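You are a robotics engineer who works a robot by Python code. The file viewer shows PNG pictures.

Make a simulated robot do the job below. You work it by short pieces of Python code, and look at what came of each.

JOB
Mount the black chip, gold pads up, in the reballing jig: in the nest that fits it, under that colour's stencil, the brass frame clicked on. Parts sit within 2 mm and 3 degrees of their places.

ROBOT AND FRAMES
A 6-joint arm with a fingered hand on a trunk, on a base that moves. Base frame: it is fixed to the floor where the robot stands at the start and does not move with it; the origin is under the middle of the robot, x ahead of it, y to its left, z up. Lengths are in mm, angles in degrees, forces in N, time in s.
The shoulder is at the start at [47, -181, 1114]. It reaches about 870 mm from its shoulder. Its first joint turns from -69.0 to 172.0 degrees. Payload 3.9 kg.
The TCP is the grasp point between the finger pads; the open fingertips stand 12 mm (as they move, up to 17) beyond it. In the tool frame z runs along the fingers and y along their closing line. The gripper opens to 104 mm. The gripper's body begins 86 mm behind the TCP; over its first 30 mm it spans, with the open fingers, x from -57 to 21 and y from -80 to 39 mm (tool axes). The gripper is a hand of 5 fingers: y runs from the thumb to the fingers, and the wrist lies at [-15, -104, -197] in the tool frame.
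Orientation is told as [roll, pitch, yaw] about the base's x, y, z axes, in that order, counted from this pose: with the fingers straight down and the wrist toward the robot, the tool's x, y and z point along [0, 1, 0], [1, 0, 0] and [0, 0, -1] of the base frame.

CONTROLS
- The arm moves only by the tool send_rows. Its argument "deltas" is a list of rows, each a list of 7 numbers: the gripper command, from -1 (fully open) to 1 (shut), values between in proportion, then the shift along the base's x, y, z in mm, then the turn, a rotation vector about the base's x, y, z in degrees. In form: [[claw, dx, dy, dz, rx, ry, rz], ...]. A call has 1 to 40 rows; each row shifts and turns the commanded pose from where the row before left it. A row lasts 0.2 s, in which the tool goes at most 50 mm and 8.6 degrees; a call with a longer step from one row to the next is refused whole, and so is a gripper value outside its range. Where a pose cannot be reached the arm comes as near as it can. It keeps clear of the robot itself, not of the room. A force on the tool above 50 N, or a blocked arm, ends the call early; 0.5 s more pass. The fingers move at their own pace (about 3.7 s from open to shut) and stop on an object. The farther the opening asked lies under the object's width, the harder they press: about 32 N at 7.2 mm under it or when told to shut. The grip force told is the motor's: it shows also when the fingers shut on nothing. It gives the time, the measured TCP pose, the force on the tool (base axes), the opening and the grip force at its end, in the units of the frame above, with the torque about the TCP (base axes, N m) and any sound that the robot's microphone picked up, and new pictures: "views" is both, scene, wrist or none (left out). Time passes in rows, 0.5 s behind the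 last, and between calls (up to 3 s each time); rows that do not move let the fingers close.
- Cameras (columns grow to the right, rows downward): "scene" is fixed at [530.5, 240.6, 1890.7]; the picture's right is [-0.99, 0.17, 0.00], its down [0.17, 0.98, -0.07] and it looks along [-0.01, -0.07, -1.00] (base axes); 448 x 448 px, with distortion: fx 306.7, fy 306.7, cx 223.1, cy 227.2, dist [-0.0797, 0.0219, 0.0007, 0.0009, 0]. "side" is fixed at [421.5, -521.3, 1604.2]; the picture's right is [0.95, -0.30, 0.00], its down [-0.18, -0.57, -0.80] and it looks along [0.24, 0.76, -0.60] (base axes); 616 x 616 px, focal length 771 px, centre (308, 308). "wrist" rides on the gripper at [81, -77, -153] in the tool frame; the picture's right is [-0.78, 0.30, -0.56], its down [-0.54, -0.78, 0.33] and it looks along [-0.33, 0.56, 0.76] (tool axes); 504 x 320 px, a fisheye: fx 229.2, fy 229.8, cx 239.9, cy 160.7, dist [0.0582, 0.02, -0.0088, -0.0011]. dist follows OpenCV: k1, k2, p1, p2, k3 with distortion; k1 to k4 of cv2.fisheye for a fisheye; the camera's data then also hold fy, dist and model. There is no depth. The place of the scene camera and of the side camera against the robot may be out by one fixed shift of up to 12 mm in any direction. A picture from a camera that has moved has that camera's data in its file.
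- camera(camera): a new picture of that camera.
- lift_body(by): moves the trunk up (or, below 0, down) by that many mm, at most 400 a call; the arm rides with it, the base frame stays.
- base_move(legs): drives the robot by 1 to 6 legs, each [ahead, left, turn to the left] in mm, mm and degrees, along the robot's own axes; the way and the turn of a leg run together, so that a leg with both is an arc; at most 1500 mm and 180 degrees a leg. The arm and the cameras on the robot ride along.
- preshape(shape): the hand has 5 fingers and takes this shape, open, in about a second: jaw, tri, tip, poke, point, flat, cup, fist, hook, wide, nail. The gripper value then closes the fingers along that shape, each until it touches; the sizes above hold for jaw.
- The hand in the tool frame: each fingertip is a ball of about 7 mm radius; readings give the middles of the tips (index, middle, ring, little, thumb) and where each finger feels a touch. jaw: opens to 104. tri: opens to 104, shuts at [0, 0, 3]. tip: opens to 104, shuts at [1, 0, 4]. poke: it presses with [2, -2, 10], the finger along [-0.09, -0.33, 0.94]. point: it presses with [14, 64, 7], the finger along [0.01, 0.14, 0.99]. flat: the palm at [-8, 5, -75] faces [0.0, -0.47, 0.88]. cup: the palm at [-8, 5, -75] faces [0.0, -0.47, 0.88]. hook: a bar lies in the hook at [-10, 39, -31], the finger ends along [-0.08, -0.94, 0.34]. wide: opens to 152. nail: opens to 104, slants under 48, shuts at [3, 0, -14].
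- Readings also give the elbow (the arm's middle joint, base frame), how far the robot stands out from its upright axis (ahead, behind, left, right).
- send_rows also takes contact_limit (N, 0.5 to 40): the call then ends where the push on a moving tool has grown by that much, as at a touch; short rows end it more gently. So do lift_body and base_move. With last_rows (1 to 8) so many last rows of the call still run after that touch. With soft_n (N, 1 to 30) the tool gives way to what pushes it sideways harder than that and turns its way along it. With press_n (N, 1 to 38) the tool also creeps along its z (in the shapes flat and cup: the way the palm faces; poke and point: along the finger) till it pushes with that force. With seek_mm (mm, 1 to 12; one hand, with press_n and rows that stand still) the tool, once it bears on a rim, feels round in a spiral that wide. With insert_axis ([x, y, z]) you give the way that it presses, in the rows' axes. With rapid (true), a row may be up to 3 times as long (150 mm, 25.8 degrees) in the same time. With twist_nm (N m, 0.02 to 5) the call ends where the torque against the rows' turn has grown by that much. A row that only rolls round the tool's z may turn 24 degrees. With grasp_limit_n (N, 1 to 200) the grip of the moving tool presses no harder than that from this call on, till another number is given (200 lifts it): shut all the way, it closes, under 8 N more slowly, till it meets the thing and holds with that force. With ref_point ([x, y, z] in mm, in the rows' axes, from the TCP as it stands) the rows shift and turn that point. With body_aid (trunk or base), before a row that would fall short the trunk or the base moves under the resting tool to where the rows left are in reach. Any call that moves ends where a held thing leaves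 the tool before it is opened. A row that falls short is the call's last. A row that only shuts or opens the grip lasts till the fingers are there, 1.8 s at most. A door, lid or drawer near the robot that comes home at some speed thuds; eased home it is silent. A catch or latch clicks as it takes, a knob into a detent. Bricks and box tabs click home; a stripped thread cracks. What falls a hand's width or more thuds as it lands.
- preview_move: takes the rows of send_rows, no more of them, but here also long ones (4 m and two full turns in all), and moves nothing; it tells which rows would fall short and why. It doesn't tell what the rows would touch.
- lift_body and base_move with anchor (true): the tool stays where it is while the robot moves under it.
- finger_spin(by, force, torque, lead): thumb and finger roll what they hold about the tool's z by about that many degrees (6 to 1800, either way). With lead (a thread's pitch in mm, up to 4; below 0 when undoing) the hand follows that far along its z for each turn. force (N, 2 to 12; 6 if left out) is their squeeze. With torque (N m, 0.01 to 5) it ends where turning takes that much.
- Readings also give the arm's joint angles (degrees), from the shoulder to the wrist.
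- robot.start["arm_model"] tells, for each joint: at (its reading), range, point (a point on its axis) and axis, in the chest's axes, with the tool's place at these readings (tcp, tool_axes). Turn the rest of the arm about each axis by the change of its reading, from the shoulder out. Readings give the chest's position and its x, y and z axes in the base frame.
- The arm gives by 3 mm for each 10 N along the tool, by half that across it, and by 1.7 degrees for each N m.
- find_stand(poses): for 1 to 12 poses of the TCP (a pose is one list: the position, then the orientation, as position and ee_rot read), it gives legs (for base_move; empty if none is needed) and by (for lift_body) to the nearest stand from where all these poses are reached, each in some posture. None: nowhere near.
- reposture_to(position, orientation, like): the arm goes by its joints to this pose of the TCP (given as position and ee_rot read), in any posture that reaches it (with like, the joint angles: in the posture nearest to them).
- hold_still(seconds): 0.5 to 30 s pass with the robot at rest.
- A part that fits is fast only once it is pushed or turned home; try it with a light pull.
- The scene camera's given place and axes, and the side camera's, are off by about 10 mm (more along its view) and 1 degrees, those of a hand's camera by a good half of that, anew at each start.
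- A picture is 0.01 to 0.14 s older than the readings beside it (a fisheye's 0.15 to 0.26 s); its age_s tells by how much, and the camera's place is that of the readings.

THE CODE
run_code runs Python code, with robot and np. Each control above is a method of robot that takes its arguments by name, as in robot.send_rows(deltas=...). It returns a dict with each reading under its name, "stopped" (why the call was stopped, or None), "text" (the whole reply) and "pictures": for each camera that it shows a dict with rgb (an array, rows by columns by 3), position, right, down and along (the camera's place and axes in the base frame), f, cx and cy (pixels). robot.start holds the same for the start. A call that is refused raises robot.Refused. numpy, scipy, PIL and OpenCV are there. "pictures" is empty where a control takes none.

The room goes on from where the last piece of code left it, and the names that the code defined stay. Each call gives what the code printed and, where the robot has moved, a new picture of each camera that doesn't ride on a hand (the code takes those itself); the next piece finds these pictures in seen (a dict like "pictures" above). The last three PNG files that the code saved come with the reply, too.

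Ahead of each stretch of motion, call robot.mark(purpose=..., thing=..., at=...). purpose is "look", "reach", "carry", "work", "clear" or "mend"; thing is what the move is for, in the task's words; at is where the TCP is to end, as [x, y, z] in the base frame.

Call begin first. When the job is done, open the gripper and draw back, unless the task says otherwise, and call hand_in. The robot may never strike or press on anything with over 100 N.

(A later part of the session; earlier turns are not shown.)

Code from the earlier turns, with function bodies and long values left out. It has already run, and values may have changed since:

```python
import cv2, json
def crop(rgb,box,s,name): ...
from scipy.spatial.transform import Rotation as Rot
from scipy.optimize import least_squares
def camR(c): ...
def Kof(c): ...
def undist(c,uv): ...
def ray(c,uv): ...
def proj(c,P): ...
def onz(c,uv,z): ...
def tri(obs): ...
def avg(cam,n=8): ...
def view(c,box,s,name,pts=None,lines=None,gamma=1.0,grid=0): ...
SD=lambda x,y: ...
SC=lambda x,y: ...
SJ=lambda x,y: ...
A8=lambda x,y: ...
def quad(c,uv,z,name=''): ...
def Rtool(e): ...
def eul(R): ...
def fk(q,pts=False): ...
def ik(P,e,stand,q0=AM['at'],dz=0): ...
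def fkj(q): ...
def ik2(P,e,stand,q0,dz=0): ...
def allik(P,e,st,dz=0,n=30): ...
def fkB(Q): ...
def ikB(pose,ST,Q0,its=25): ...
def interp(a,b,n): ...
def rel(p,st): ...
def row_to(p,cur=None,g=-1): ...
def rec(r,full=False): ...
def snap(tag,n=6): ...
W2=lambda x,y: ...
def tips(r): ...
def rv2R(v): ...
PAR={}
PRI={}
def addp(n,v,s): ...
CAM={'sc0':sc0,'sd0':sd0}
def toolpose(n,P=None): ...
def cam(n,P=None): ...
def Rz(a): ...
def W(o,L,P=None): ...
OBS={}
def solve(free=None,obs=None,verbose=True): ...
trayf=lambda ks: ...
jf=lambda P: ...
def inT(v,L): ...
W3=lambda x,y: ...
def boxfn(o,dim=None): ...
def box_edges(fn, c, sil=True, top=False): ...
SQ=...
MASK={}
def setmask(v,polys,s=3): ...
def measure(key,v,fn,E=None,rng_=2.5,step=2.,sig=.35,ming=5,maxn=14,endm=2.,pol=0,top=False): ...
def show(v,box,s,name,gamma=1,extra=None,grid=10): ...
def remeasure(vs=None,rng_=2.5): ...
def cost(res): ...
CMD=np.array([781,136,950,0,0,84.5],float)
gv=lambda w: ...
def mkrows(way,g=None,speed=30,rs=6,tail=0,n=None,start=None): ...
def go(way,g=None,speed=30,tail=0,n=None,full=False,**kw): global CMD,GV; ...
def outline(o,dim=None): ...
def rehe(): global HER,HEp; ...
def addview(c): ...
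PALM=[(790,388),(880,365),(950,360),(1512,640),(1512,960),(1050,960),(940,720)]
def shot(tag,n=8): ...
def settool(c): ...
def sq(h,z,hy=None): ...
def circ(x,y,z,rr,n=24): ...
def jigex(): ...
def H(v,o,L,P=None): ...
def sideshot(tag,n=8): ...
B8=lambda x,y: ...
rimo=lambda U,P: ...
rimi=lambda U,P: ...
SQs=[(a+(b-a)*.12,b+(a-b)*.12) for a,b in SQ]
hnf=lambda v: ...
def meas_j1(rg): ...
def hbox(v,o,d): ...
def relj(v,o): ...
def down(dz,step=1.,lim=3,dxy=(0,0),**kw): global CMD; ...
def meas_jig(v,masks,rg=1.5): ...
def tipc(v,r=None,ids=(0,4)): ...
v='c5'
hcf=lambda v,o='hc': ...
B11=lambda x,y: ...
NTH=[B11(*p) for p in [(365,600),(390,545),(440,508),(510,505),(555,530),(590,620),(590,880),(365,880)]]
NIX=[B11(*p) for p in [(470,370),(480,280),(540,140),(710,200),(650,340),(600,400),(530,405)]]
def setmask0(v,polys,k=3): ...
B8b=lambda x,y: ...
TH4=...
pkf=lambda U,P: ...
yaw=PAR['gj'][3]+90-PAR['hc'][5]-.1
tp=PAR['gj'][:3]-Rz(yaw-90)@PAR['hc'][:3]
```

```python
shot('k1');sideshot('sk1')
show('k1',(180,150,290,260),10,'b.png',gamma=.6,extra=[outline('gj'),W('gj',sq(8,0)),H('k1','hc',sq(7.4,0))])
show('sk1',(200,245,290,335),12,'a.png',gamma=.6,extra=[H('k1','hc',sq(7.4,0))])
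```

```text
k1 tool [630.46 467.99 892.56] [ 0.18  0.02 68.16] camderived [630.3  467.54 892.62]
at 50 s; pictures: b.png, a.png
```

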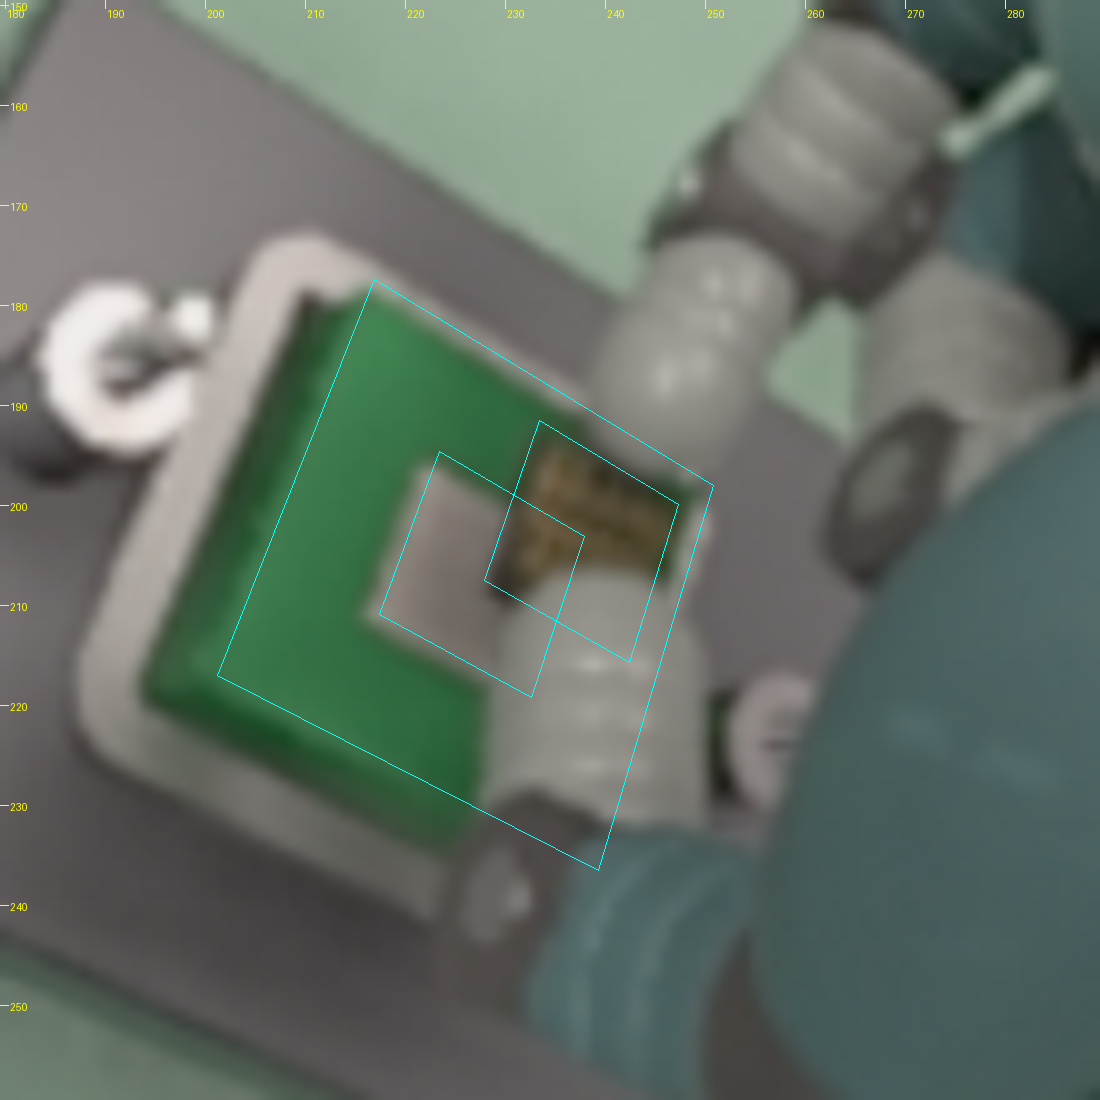

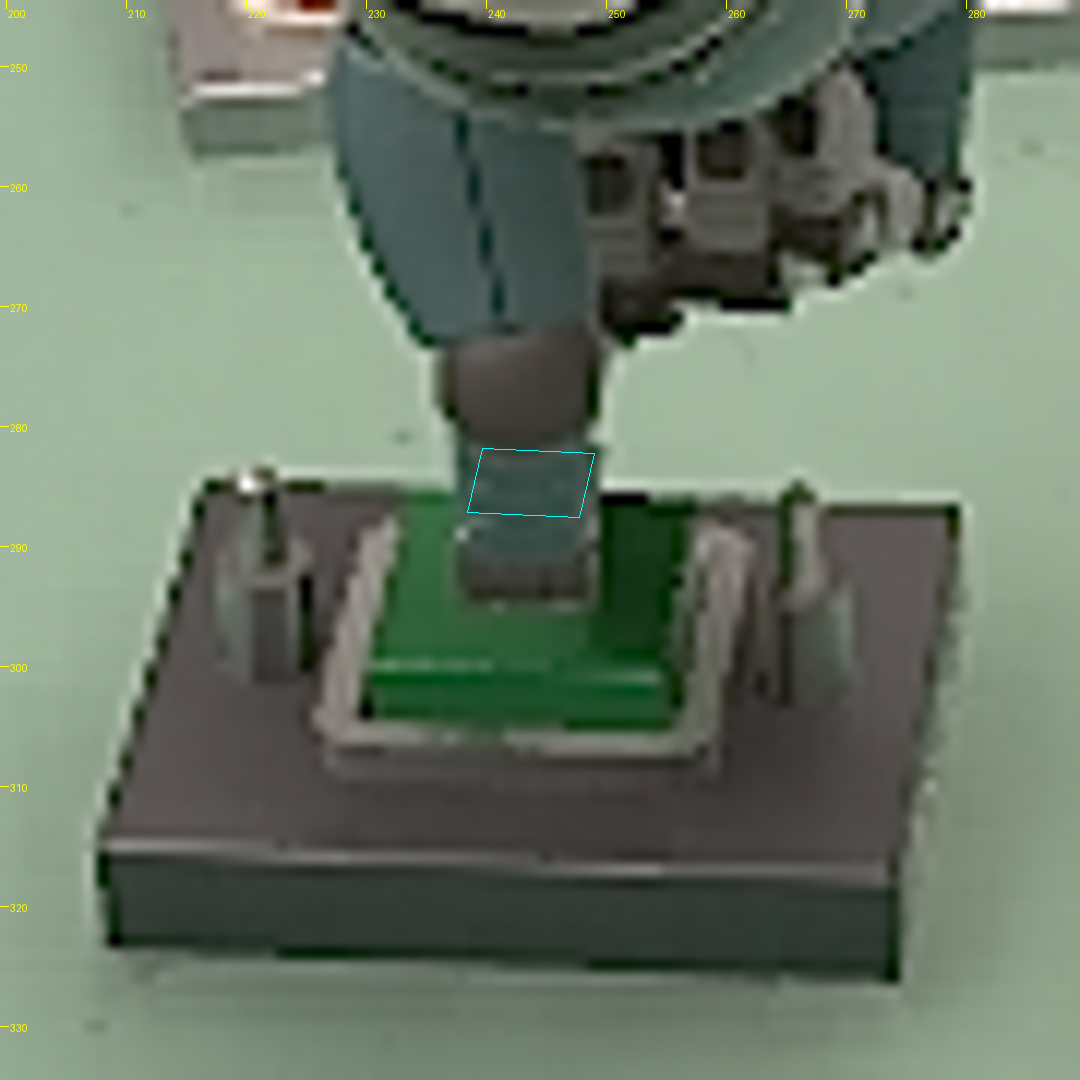

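```python
B10=lambda x,y:(180+x/10,150+y/10)
NHAND=[B10(*p) for p in [(590,410),(610,320),(650,230),(740,110),(850,0),(1100,-200),(1800,0),(1800,1500),(800,1250),(440,980),(440,850),(485,790),(495,630),(540,575),(620,562),(670,590),(700,520),(700,470),(640,470)]]
CHP=[B10(*p) for p in [(535,420),(685,500),(660,600),(510,610),(480,585)]]
def postf(s): return lambda U,P:W('jig',np.c_[s*P['post'][0]+P['post'][2]*np.cos(U[:,0])*U[:,1],P['post'][2]*np.sin(U[:,0])*U[:,1],P['post'][1]+0*U[:,0]],P)
ARC=lambda a,b,n=4:[(np.array([np.radians(a+(b-a)*i/n),1,0]),np.array([np.radians(a+(b-a)*(i+1)/n),1,0])) for i in range(n)]
PAR['post'][:]=[35.7,16,7];PRI['post']=(np.array([35.7,16,7.]),np.array([1,1,1.]))
for v in('j1','j2','j3','j4'):
    m=MASK.pop(v);measure(f'e_{v}_post',v,postf(-1),ARC(100,350),pol=-1,endm=.6,step=1.5,rng_=1.5);MASK[v]=m
measure('e_j4_post2','j4',postf(1),ARC(80,270),pol=-1,endm=.6,step=1.5,rng_=1.5)
def postmask(v): return [tuple(p+.5) for p in cv2.convexHull(proj(cam(v),W('jig',np.r_[circ(-36,0,16,8),circ(-36,0,32,4)])).astype(np.float32))[:,0]]
def meas_k(v,rg=1.5):
    setmask0(v,[NHAND,CHP],3)
    measure(f'e_{v}_jig',v,boxfn('jig'),rng_=rg+.5,sig=.7)
    measure(f'e_{v}_pk',v,pkf,SQ,pol=-1,step=1.3,rng_=rg);measure(f'e_{v}_gj',v,boxfn('gj'),SQ[2:3],rng_=rg,pol=1)
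    measure(f'e_{v}_post',v,postf(-1),ARC(100,350),pol=-1,endm=.6,step=1.5,rng_=rg)
    setmask0(v,[NHAND,CHP,postmask(v)],3);measure(f'e_{v}_ro',v,rimo,[SQs[0],SQs[3]],rng_=rg,pol=-1,sig=.5)
PRI['v_k1']=(np.zeros(6),np.array([1,1,.5,.07,.07,.1]));PAR['v_k1'][:2]=[1.1,.5]
meas_k('k1',2);solve(verbose=False);meas_k('k1')
addp('hc2',PAR['hc'],[1,1,.2,1,1,1.5]);setmask0('k1',[[(x,y+1) for x,y in NTH],[(x,y+.5) for x,y in NIX]])
measure('e_k1_hc','k1',hcf('k1','hc2'),rng_=1.5,step=1.2,endm=1.8,pol=1,ming=3)
res=solve(verbose=['gj','jig','v_k1','hc','hc2','pk','post','cd'])
def relo(v,o,ref='gj'):
    c=H(v,o,[[0,0,0],[1,0,0],[0,1,0],[0,0,1]]);Rj=Rz(PAR[ref][3]);d=Rj.T@(c[0]-PAR[ref][:3]);Rr=Rj.T@(c[1:]-c[0]).T
    e=Rot.from_matrix(Rr).as_euler('xyz',degrees=True);print(o,'in',ref,d,'rot',e);return d,e
relo('k1','hc');relo('k1','hc2')
show('k1',(180,165,260,245),13,'b.png',gamma=.6)
```

```text
jig [626.16 467.37 870.45 -21.41] +- [0.54 0.5  0.59 0.1 ]
cd [7.45 7.39 1.41] +- [0.09 0.1  0.29]
post [35.99 16.04  6.63] +- [0.08 0.24 0.04]
gj [626.22 467.09 885.7  -21.16] +- [0.55 0.5  0.58 0.36]
hc [-3.27 -2.44  8.64  0.35  1.87  1.12] +- [0.45 0.56 0.3  1.85 1.34 1.23]
pk [ 7.8   7.76 -0.1  -0.2 ] +- [0.07 0.07 0.01 0.01]
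v_k1 [ 0.93  0.23  0.51 -0.   -0.01  0.03] +- [0.2  0.18 0.32 0.07 0.07 0.09]
hc2 [-2.61 -2.41  8.75  0.33 -1.08  1.25] +- [0.44 1.   0.2  0.97 0.92 1.05]
hc in gj [ 1.14  0.52 16.02] rot [0.35 2.04 0.47]
hc2 in gj [ 1.79  0.54 16.12] rot [ 0.3  -0.91  0.6 ]
at 50 s; pictures: b.png
```

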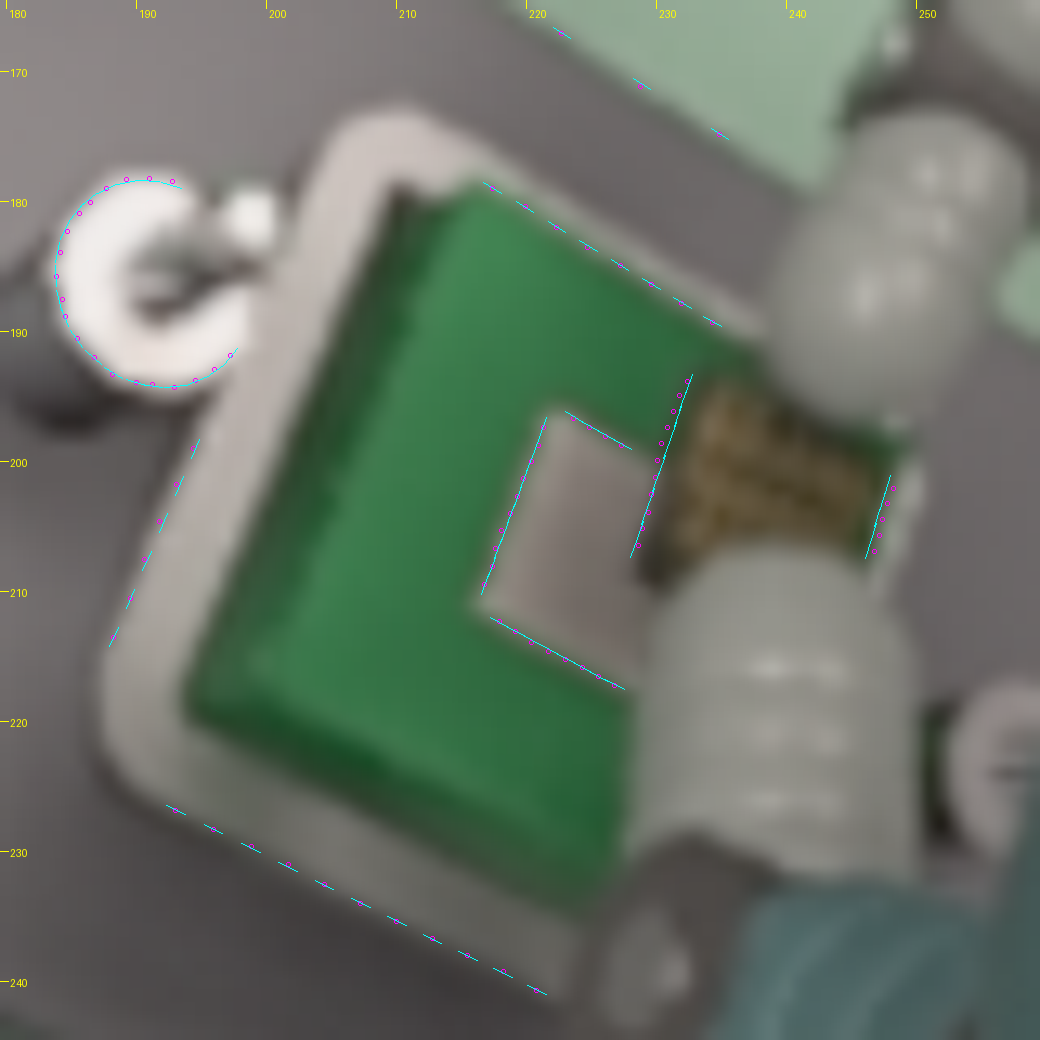

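```python
tgt=CMD.copy();tgt[:3]-=Rz(PAR['gj'][3])@np.array([1.7,.25,12.6]);tgt[5]-=.5;print(tgt)
r=go([tgt],speed=6)
```

```text
[628.43 468.48 879.4    0.     0.    67.56]
t 51.1 pos [628.3, 468.0, 880.5] rot [-0.2, 0.3, 67.6] F [0.8, -0.2, 1.0] M [-0.01, 0.04, -0.02] open 8.9 ff 5.9 q [47.1, -12.7, 0.0, 47.6, -2.9, -58.3, -10.2] stopped None
tips [[2.7, 11.5, -13.3], [-8.7, -3.2, -56.5], [-25.4, -5.2, -64.6], [-37.2, -6.0, -69.7], [1.8, -14.7, -14.1]] ['touch: [[-0.6, 6.3, -7.7], -, -, -, [-2.3, -8.9, -7.4]]', "joints allow a turn about the tool's z of: [60.0, -30.0]"]
at 51 s; pictures: scene, side
```

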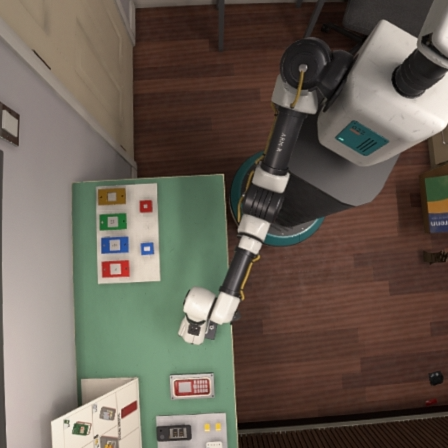

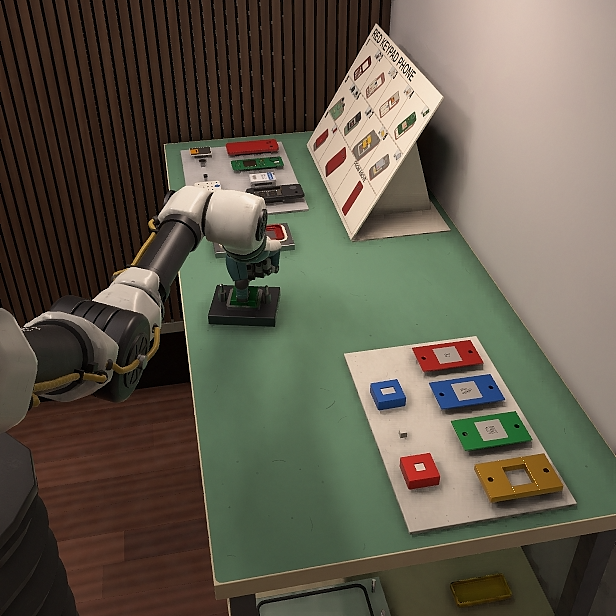

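```python
def kview(v,prev):
    shot(v);PAR['v_'+v]=PAR['v_'+prev].copy();PRI['v_'+v]=(PAR['v_'+prev].copy(),np.array([1,1,.4,.07,.07,.1]))
    for rg in(2,1.5):
        meas_k(v,rg);OBS.pop(f'e_{v}_pk',None);solve(free=['v_'+v],obs=[k for k in OBS if OBS[k][0]==v],verbose=rg<2)
kview('k2','k1');PAR['hc2'][1]=-2.7;PAR['hc2'][4]=0
relo('k2','hc2')
show('k2',(215,180,265,225),22,'b.png',gamma=.6,extra=[W('gj',sq(7.9,0)),H('k2','hc2',sq(7.45,0))])
view(CAM['k2'],(215,180,265,225),22,'a.png',gamma=.6)
```

```text
k2 tool [628.36 468.11 880.39] [-0.21  0.21 67.64] camderived [628.38 467.64 881.57]
v_k2 [ 1.17  0.67  2.04  0.02  0.02 -0.01] +- [0.13 0.1  0.28 0.07 0.07 0.08]
hc2 in gj [-0.22  0.16  5.48] rot [ 0.12 -0.19  0.05]
at 51 s; pictures: b.png, a.png
```

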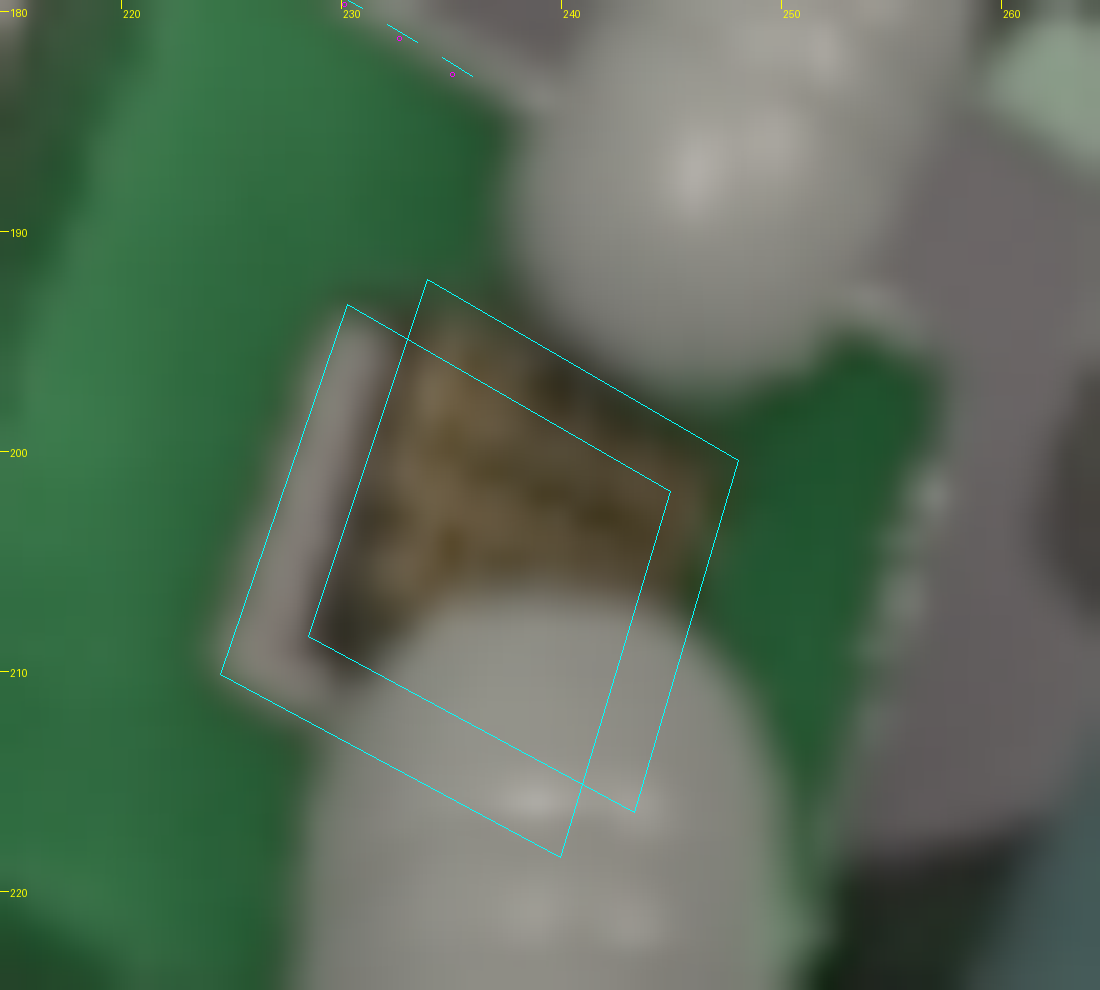

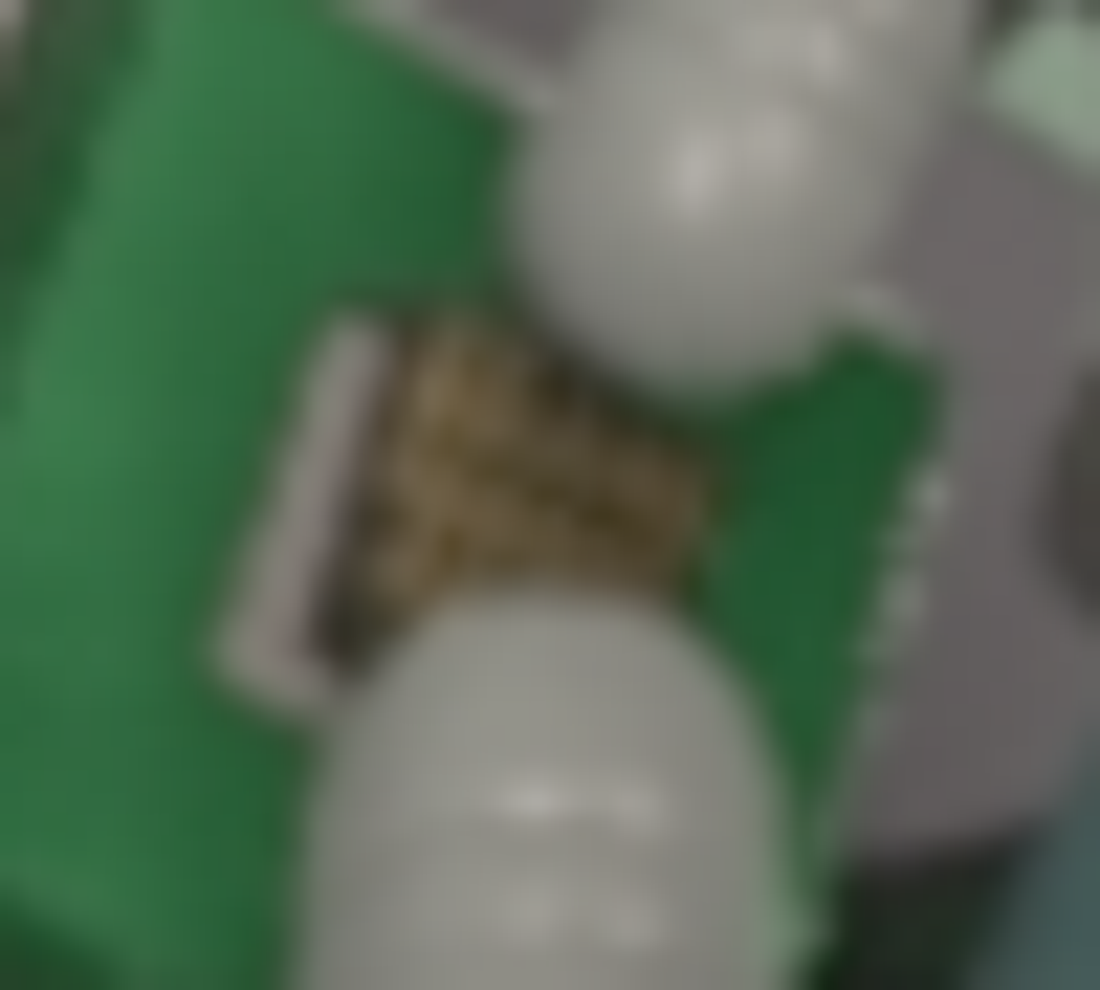

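```python
def gray(v):
    Y=CAM[v]['fl']@[.299,.587,.114];L=np.log(Y+15).astype(np.float32);L=L-cv2.GaussianBlur(L,(0,0),4);return np.clip(128+L*170,0,255).astype(np.uint8)
def handmask(extra):
    m=np.full((320,504),255,np.uint8)
    cv2.fillPoly(m,[np.round(np.array(PALM+[(800,812),(640,780),(640,680),(700,480)])/3).astype(np.int32)],0)
    for p in extra: cv2.fillPoly(m,[np.round(np.array(p)).astype(np.int32)],0)
    yy,xx=np.mgrid[:320,:504];m[np.hypot(xx-240,yy-160)>255]=0;m[:4]=0;m[-4:]=0;m[:,:4]=0
    return cv2.erode(m,np.ones((15,15),np.uint8))
def relpose(a,b,extra=[],apply=True):
    ga,gb=gray(a),gray(b);m=handmask(extra);ca=cam(a)
    p0=cv2.goodFeaturesToTrack(ga,250,.02,6,mask=m,blockSize=5)[:,0].astype(float);d=ray(ca,p0)
    with np.errstate(all='ignore'): t=(858-ca['position'][2])/d[:,2]
    X=ca['position']+d*t[:,None];tab=(t>0)&(X[:,0]>470+.105*X[:,1])&(X[:,0]<790)&(X[:,1]<1000);rho0=np.where(tab,1/t,1/800);srho=np.where(tab,.08*rho0,1/500)
    g=proj(cam(b),ca['position']+d/rho0[:,None])
    p1,st,er=cv2.calcOpticalFlowPyrLK(ga,gb,p0.astype(np.float32),g.astype(np.float32),winSize=(11,11),maxLevel=1,flags=cv2.OPTFLOW_USE_INITIAL_FLOW,criteria=(3,50,.001))
    ok=(st.ravel()==1)&(er.ravel()<9)&(m[np.clip(p1[:,1],0,319).astype(int),np.clip(p1[:,0],0,503).astype(int)]>0);p1,d,rho0,srho=p1[ok],d[ok],rho0[ok],srho[ok]
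    po=OBS.get(f'e_{b}_post')
    def f(x):
        P=dict(PAR);P['v_'+b]=x;cb=cam(b,P);e=proj(cb,ca['position']+d/rho0[:,None])-p1;J=(proj(cb,ca['position']+d/(rho0+srho*.01)[:,None])-p1-e)/.01
        k=-(J*e).sum(1)/((J*J).sum(1)+.12**2);rr=np.c_[(e+J*k[:,None])/.12,k];n2=(rr**2).sum(1,keepdims=True);rr=rr*np.sqrt(4*np.log1p(n2/4)/(n2+1e-12))
        ex=((proj(cb,po[1](P))-po[2])*po[3]).sum(1)/.25 if po else []
        return np.r_[rr.ravel(),ex,(x-PAR['v_'+a])/[2,2,2,.3,.3,.3]]
    s=least_squares(f,PAR['v_'+b]+1e-3,diff_step=None,x_scale=[1,1,1,.2,.2,.2]);print(b,'n',ok.sum(),'v',s.x,'+-',np.sqrt(np.diag(np.linalg.inv(s.jac.T@s.jac))),'chi',np.sqrt(2*s.cost/ok.sum()/2))
    if apply: PAR['v_'+b]=s.x;PRI['v_'+b]=(s.x.copy(),np.array([.3,.3,.3,.07,.07,.07]))
relpose('k1','k2',[NHAND,CHP]);relo('k2','hc2')
show('k2',(215,180,265,225),22,'b.png',gamma=.6,extra=[W('gj',sq(7.9,0)),H('k2','hc2',sq(7.45,0))])
```

```text
k2 n 149 v [ 0.81  0.39  2.9   0.23 -0.07  0.07] +- [0.07 0.06 0.17 0.02 0.01 0.01] chi 1.2633722482393275
hc2 in gj [-0.46 -0.27  6.33] rot [ 0.35 -0.19  0.12]
at 51 s; pictures: b.png
```

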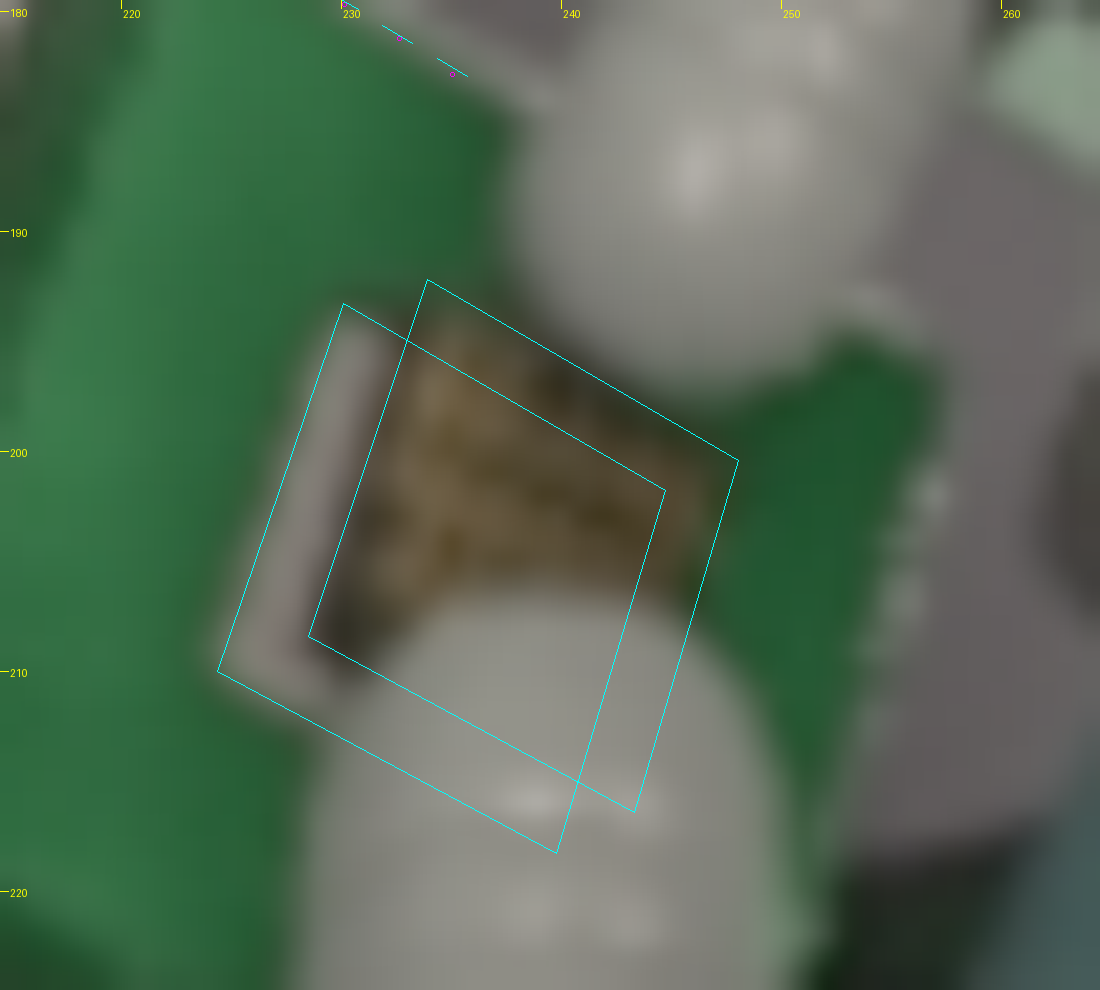

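```python
r=down(6.5,.8,1.5,dxy=(.25,-.05))
```

```text
time_s: 52.5
position: [629.9, 468.6, 878.8]
ee_rot: [-0.2, 0.3, 67.6]
wrist_force: [-0.3, -0.3, 0.2]
moment: [-0.01, 0.02, 0.05]
opening: 9.0
finger_force: 5.5
shape: nail
fingertips: [[2.7, 11.5, -13.3], [-8.7, -3.2, -56.5], [-25.4, -5.2, -64.6], [-37.2, -6.0, -69.7], [1.8, -15.6, -14.5]]
touch: [[-0.3, 6.2, -8.2], -, -, -, [-2.3, -9.0, -7.6]]
joint angles: [47.3, -12.6, 0.0, 47.1, -2.8, -57.9, -10.3]
elbow: [393.8, 134.6, 1094.0]
joints allow a turn about the tool's z of: [60.0, -30.0]
trunk travel left (down, up): [-395.0, 63.0]
robot x, y, heading: [142.9, -6.0, 50.1]
stands out: [728.0, 288.0, 290.0, 286.0]
chest position: [126.1, -23.7, 1291.5]
chest axes: [[0.6368, 0.7709, -0.0134], [-0.7709, 0.6369, 0.0014], [0.0096, 0.0095, 0.9999]]
stopped in row 5: the force on the tool changed by as much as was asked; the commanded pose now lies on the row's line, as far along as the tool got
at 53 s; pictures: scene, side
```

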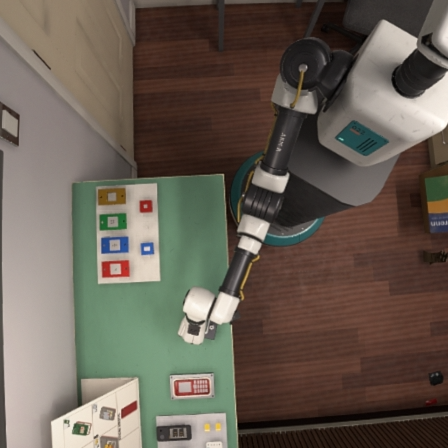

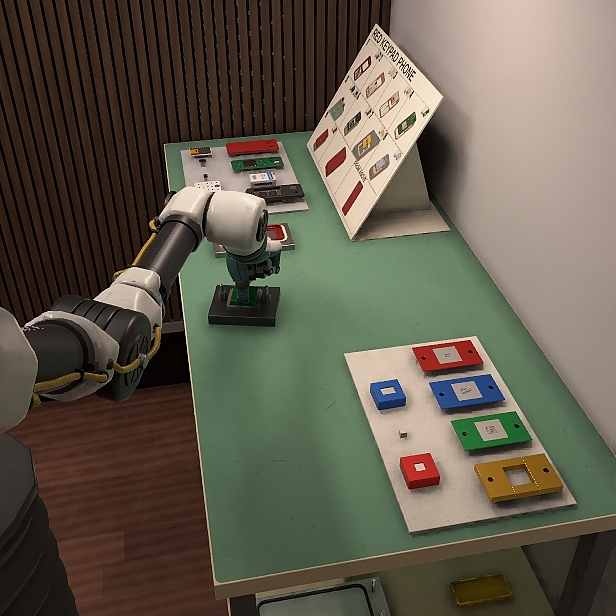

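```python
kview('k3','k2');relo('k3','hc2');relpose('k2','k3',[NHAND,CHP]);relo('k3','hc2')
show('k3',(215,180,265,225),22,'b.png',gamma=.6,extra=[W('gj',sq(7.9,0)),H('k3','hc2',sq(7.45,-1.4))])
view(CAM['k3'],(195,165,275,245),13,'a.png',gamma=.6)
```

```text
k3 tool [629.08 468.25 879.22] [-0.22  0.22 67.61] camderived [628.98 467.48 879.8 ]
v_k3 [-0.46 -0.45  1.87  0.24 -0.08  0.12] +- [0.13 0.11 0.28 0.07 0.07 0.08]
hc2 in gj [-0.72 -1.13  4.13] rot [ 0.36 -0.21  0.14]
k3 n 151 v [ 0.12  0.02  0.18  0.15 -0.04  0.09] +- [0.04 0.04 0.1  0.02 0.01 0.01] chi 1.0385642969606552
hc2 in gj [-0.35 -0.46  2.44] rot [ 0.26 -0.21  0.11]
at 53 s; pictures: b.png, a.png
```

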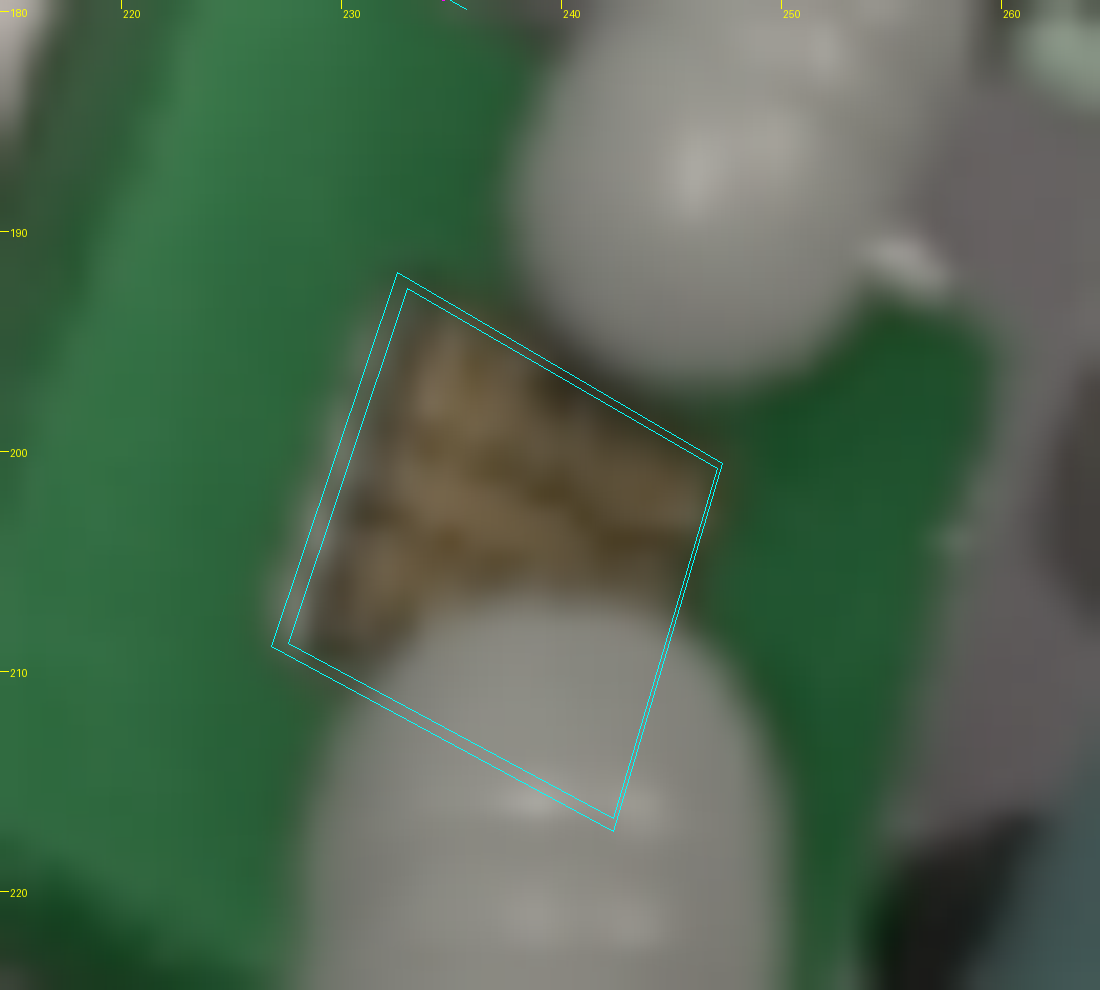

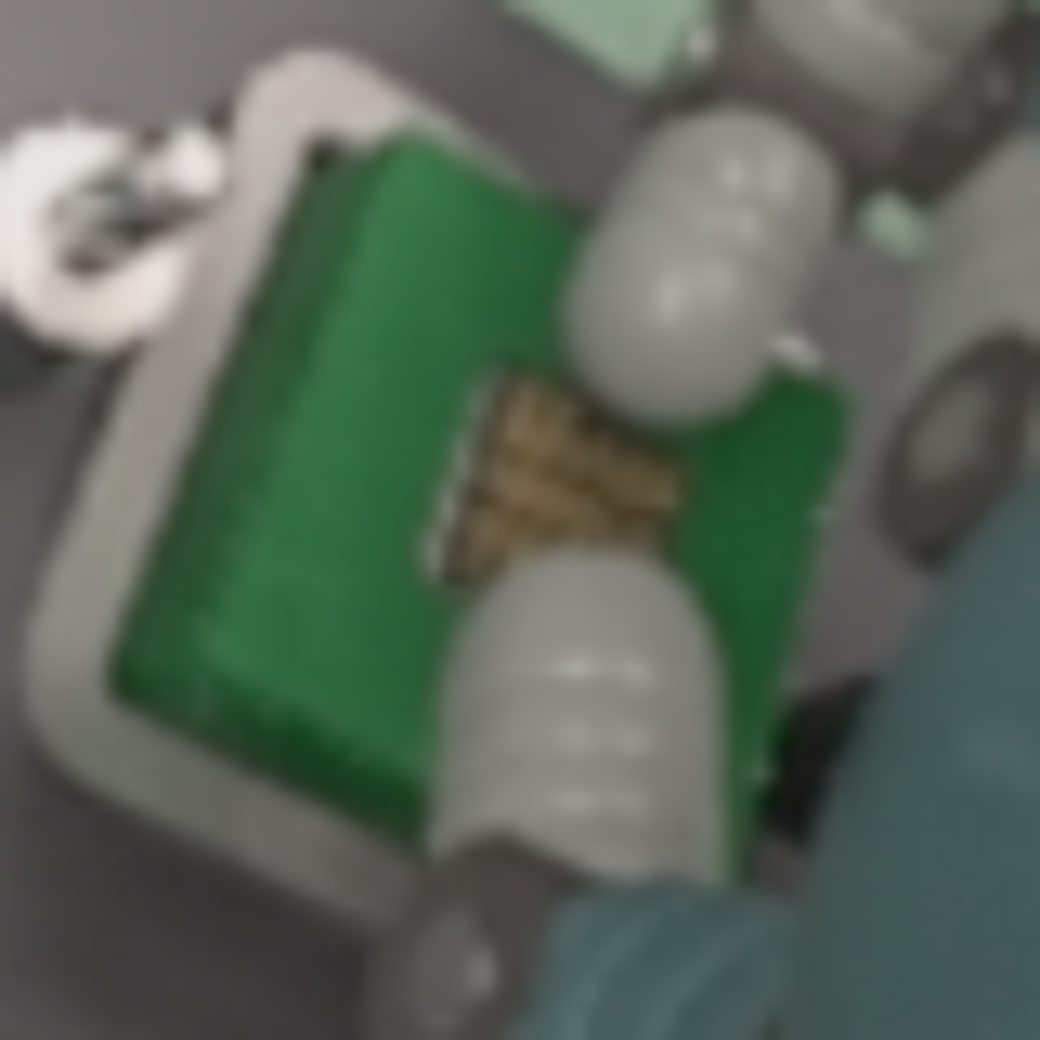

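```python
robot.mark(purpose='clear',thing='black chip',at=[629,468,900])
r=rec(robot.send_rows(deltas=[[gv(17),0,0,0,0,0,0]]),True);GV=gv(17)
```

```text
time_s: 54.0
position: [628.1, 468.7, 880.8]
ee_rot: [-0.2, 0.3, 67.6]
wrist_force: [0.1, -0.6, -0.1]
mean force: [-0.17, -0.1, 0.46]
moment: [0.0, -0.02, 0.02]
opening: 17.8
finger_force: 0.0
shape: nail
fingertips: [[3.3, 15.6, -13.2], [-8.3, -4.4, -49.1], [-25.5, -7.1, -58.2], [-36.3, -7.8, -63.2], [1.6, -16.9, -14.8]]
joint angles: [47.3, -12.7, 0.0, 47.0, -2.8, -57.9, -10.2]
elbow: [393.8, 134.6, 1094.0]
joints allow a turn about the tool's z of: [60.0, -30.0]
trunk travel left (down, up): [-395.0, 63.0]
robot x, y, heading: [142.9, -6.0, 50.1]
stands out: [733.0, 288.0, 290.0, 286.0]
chest position: [126.0, -23.7, 1291.5]
chest axes: [[0.6368, 0.7709, -0.0134], [-0.7709, 0.6369, 0.0013], [0.0095, 0.0095, 0.9999]]
at 54 s; pictures: scene, side
```

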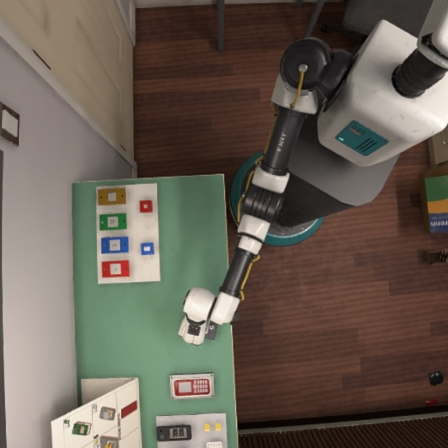

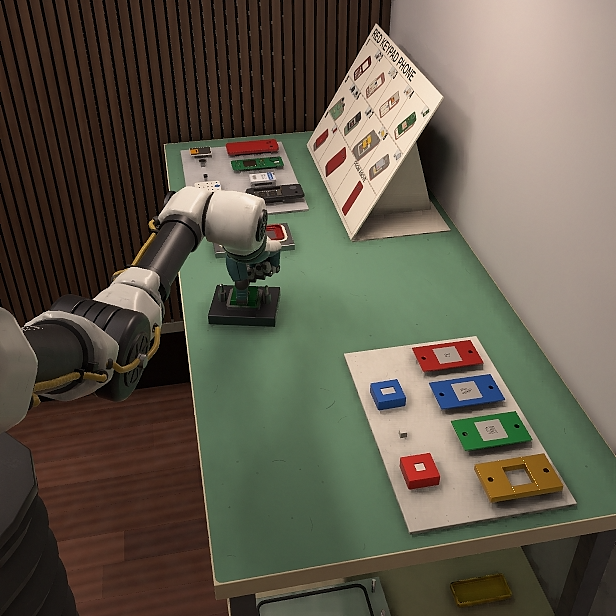

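```python
kview('k4','k3');relpose('k3','k4',[NHAND,CHP])
show('k4',(215,180,265,225),22,'b.png',gamma=.6,extra=[W('gj',sq(7.9,0))])
view(CAM['k4'],(195,165,275,245),13,'a.png',gamma=.6)
```

```text
k4 tool [628.54 468.31 879.84] [-0.22  0.21 67.61] camderived [628.96 467.64 879.9 ]
v_k4 [ 0.25  0.09  0.2   0.16 -0.04  0.08] +- [0.13 0.1  0.28 0.07 0.07 0.08]
k4 n 181 v [ 0.45  0.27 -0.3   0.14 -0.05  0.1 ] +- [0.02 0.02 0.04 0.01 0.01 0.01] chi 0.7596278964286358
at 54 s; pictures: b.png, a.png
```

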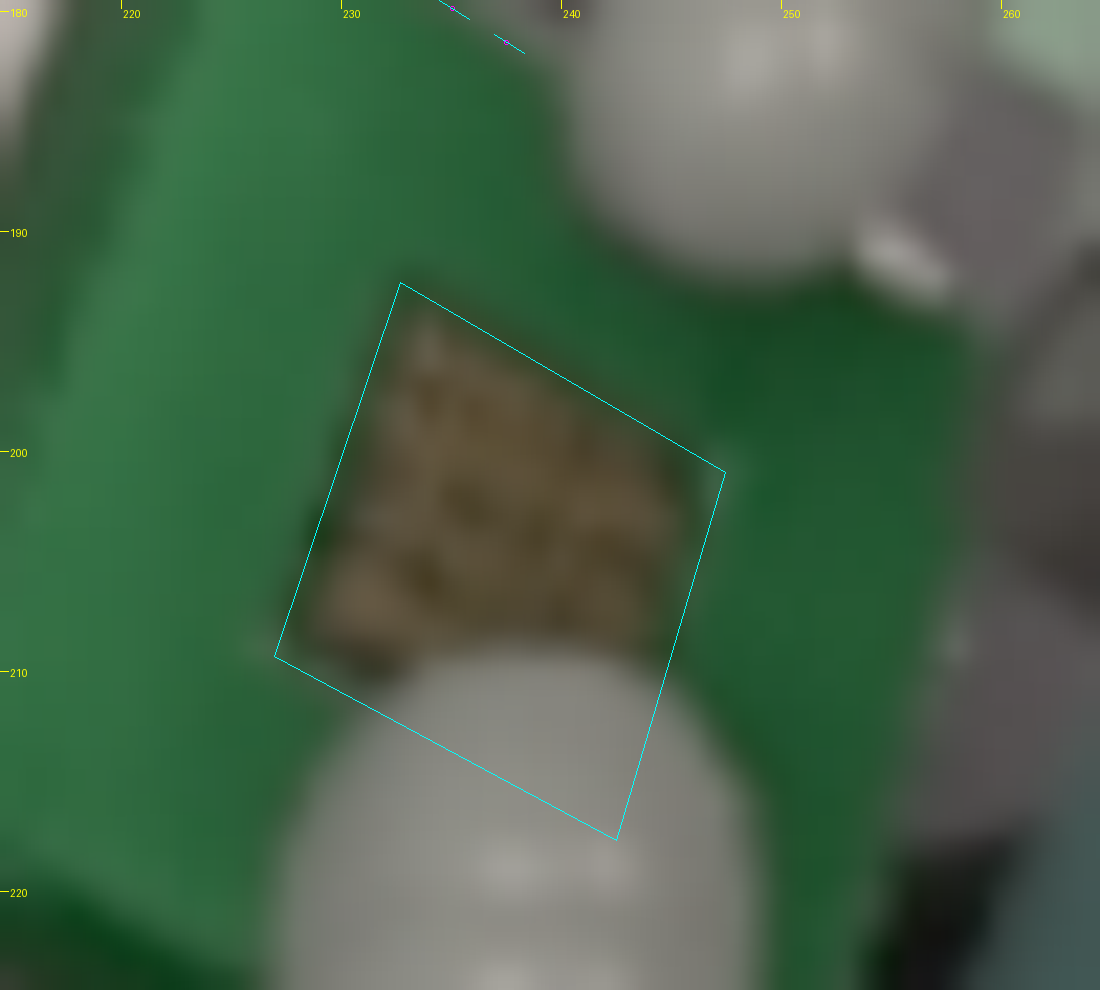

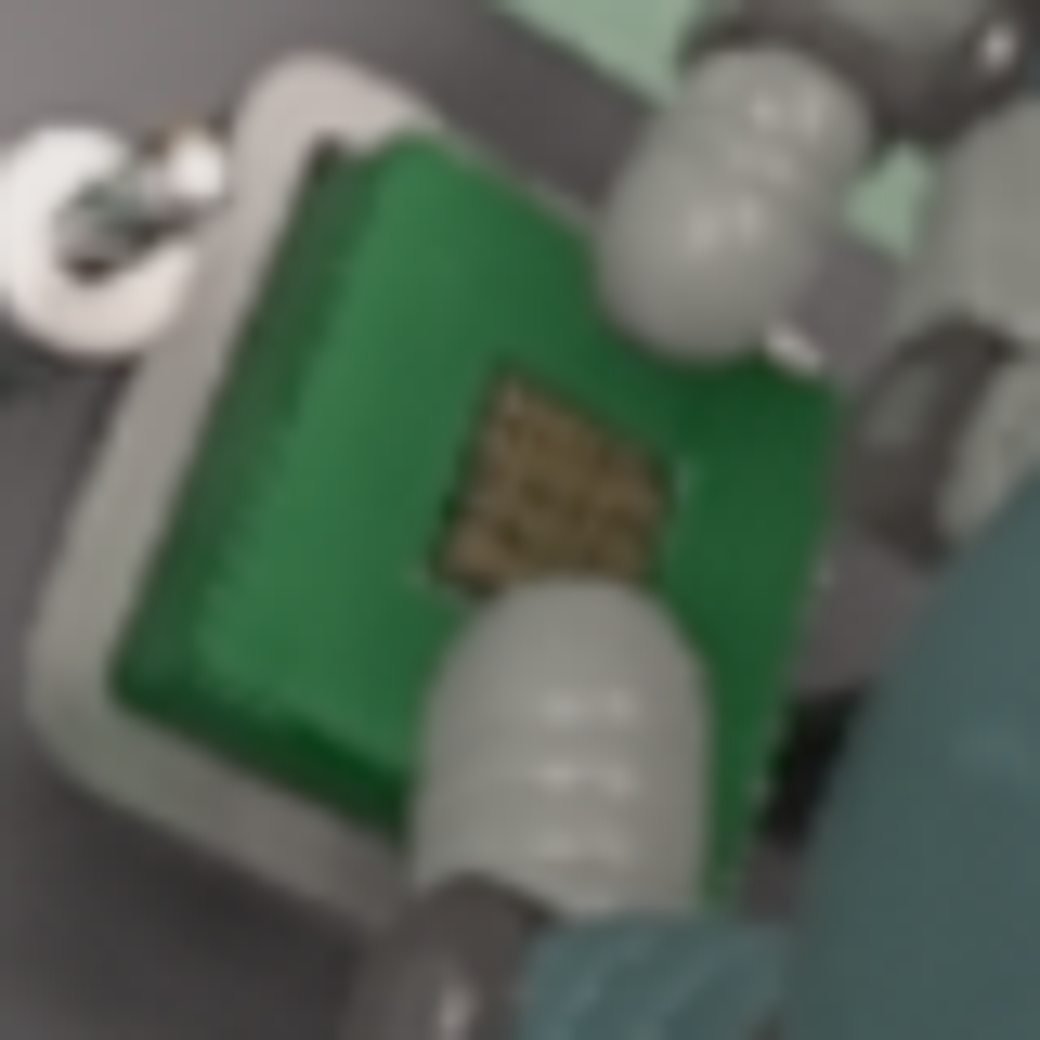

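```python
CMD[2]=879.2
robot.mark(purpose='clear',thing='black chip',at=[629,468,918])
r=go([[CMD[0],CMD[1],918,0,0,CMD[5]]],speed=15)
```

```text
t 55.2 pos [629.7, 469.0, 918.3] rot [-0.2, 0.2, 67.6] F [0.3, 0.5, 0.6] M [-0.01, -0.01, 0.01] open 17.4 ff 0.1 q [47.8, -13.2, 0.0, 53.3, -3.2, -64.6, -10.2] stopped None
tips [[3.3, 15.6, -13.2], [-8.2, -3.9, -48.2], [-25.0, -7.3, -54.8], [-36.9, -8.7, -61.8], [1.6, -16.9, -14.8]] ["joints allow a turn about the tool's z of: [20.0, -40.0]"]
at 55 s; pictures: scene, side
```

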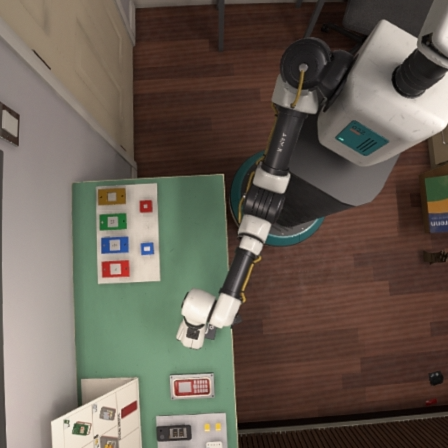

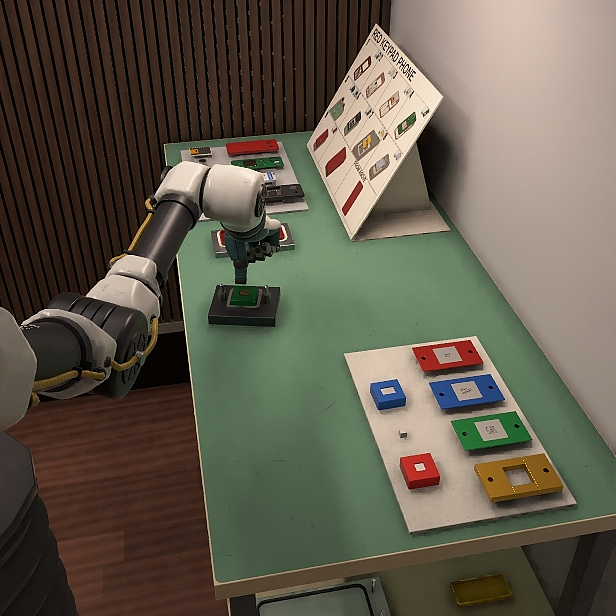

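```python
shot('k5',16);sideshot('sk5',16);v='k5';PRI['v_'+v]=(np.zeros(6),np.array([1,1,.7,.07,.07,.1]))
for rg in(2,1.5):
    meas_k(v,rg);OBS.pop(f'e_{v}_pk',None);solve(free=['v_'+v],obs=[k for k in OBS if OBS[k][0]==v],verbose=rg<2)
show('k5',(190,190,240,235),20,'b.png',gamma=.6,extra=[W('gj',sq(7.9,0))])
view(CAM['k5'],(165,170,265,255),11,'a.png',gamma=.6)
show('sk5',(215,270,275,315),17,'c.png',gamma=.6)
```

```text
k5 tool [629.09 468.58 918.41] [-0.17  0.09 67.64] camderived [629.25 468.7  918.46]
v_k5 [-0.24 -0.86 -3.1   0.   -0.   -0.  ] +- [0.15 0.12 0.37 0.07 0.07 0.08]
at 55 s; pictures: b.png, a.png, c.png
```

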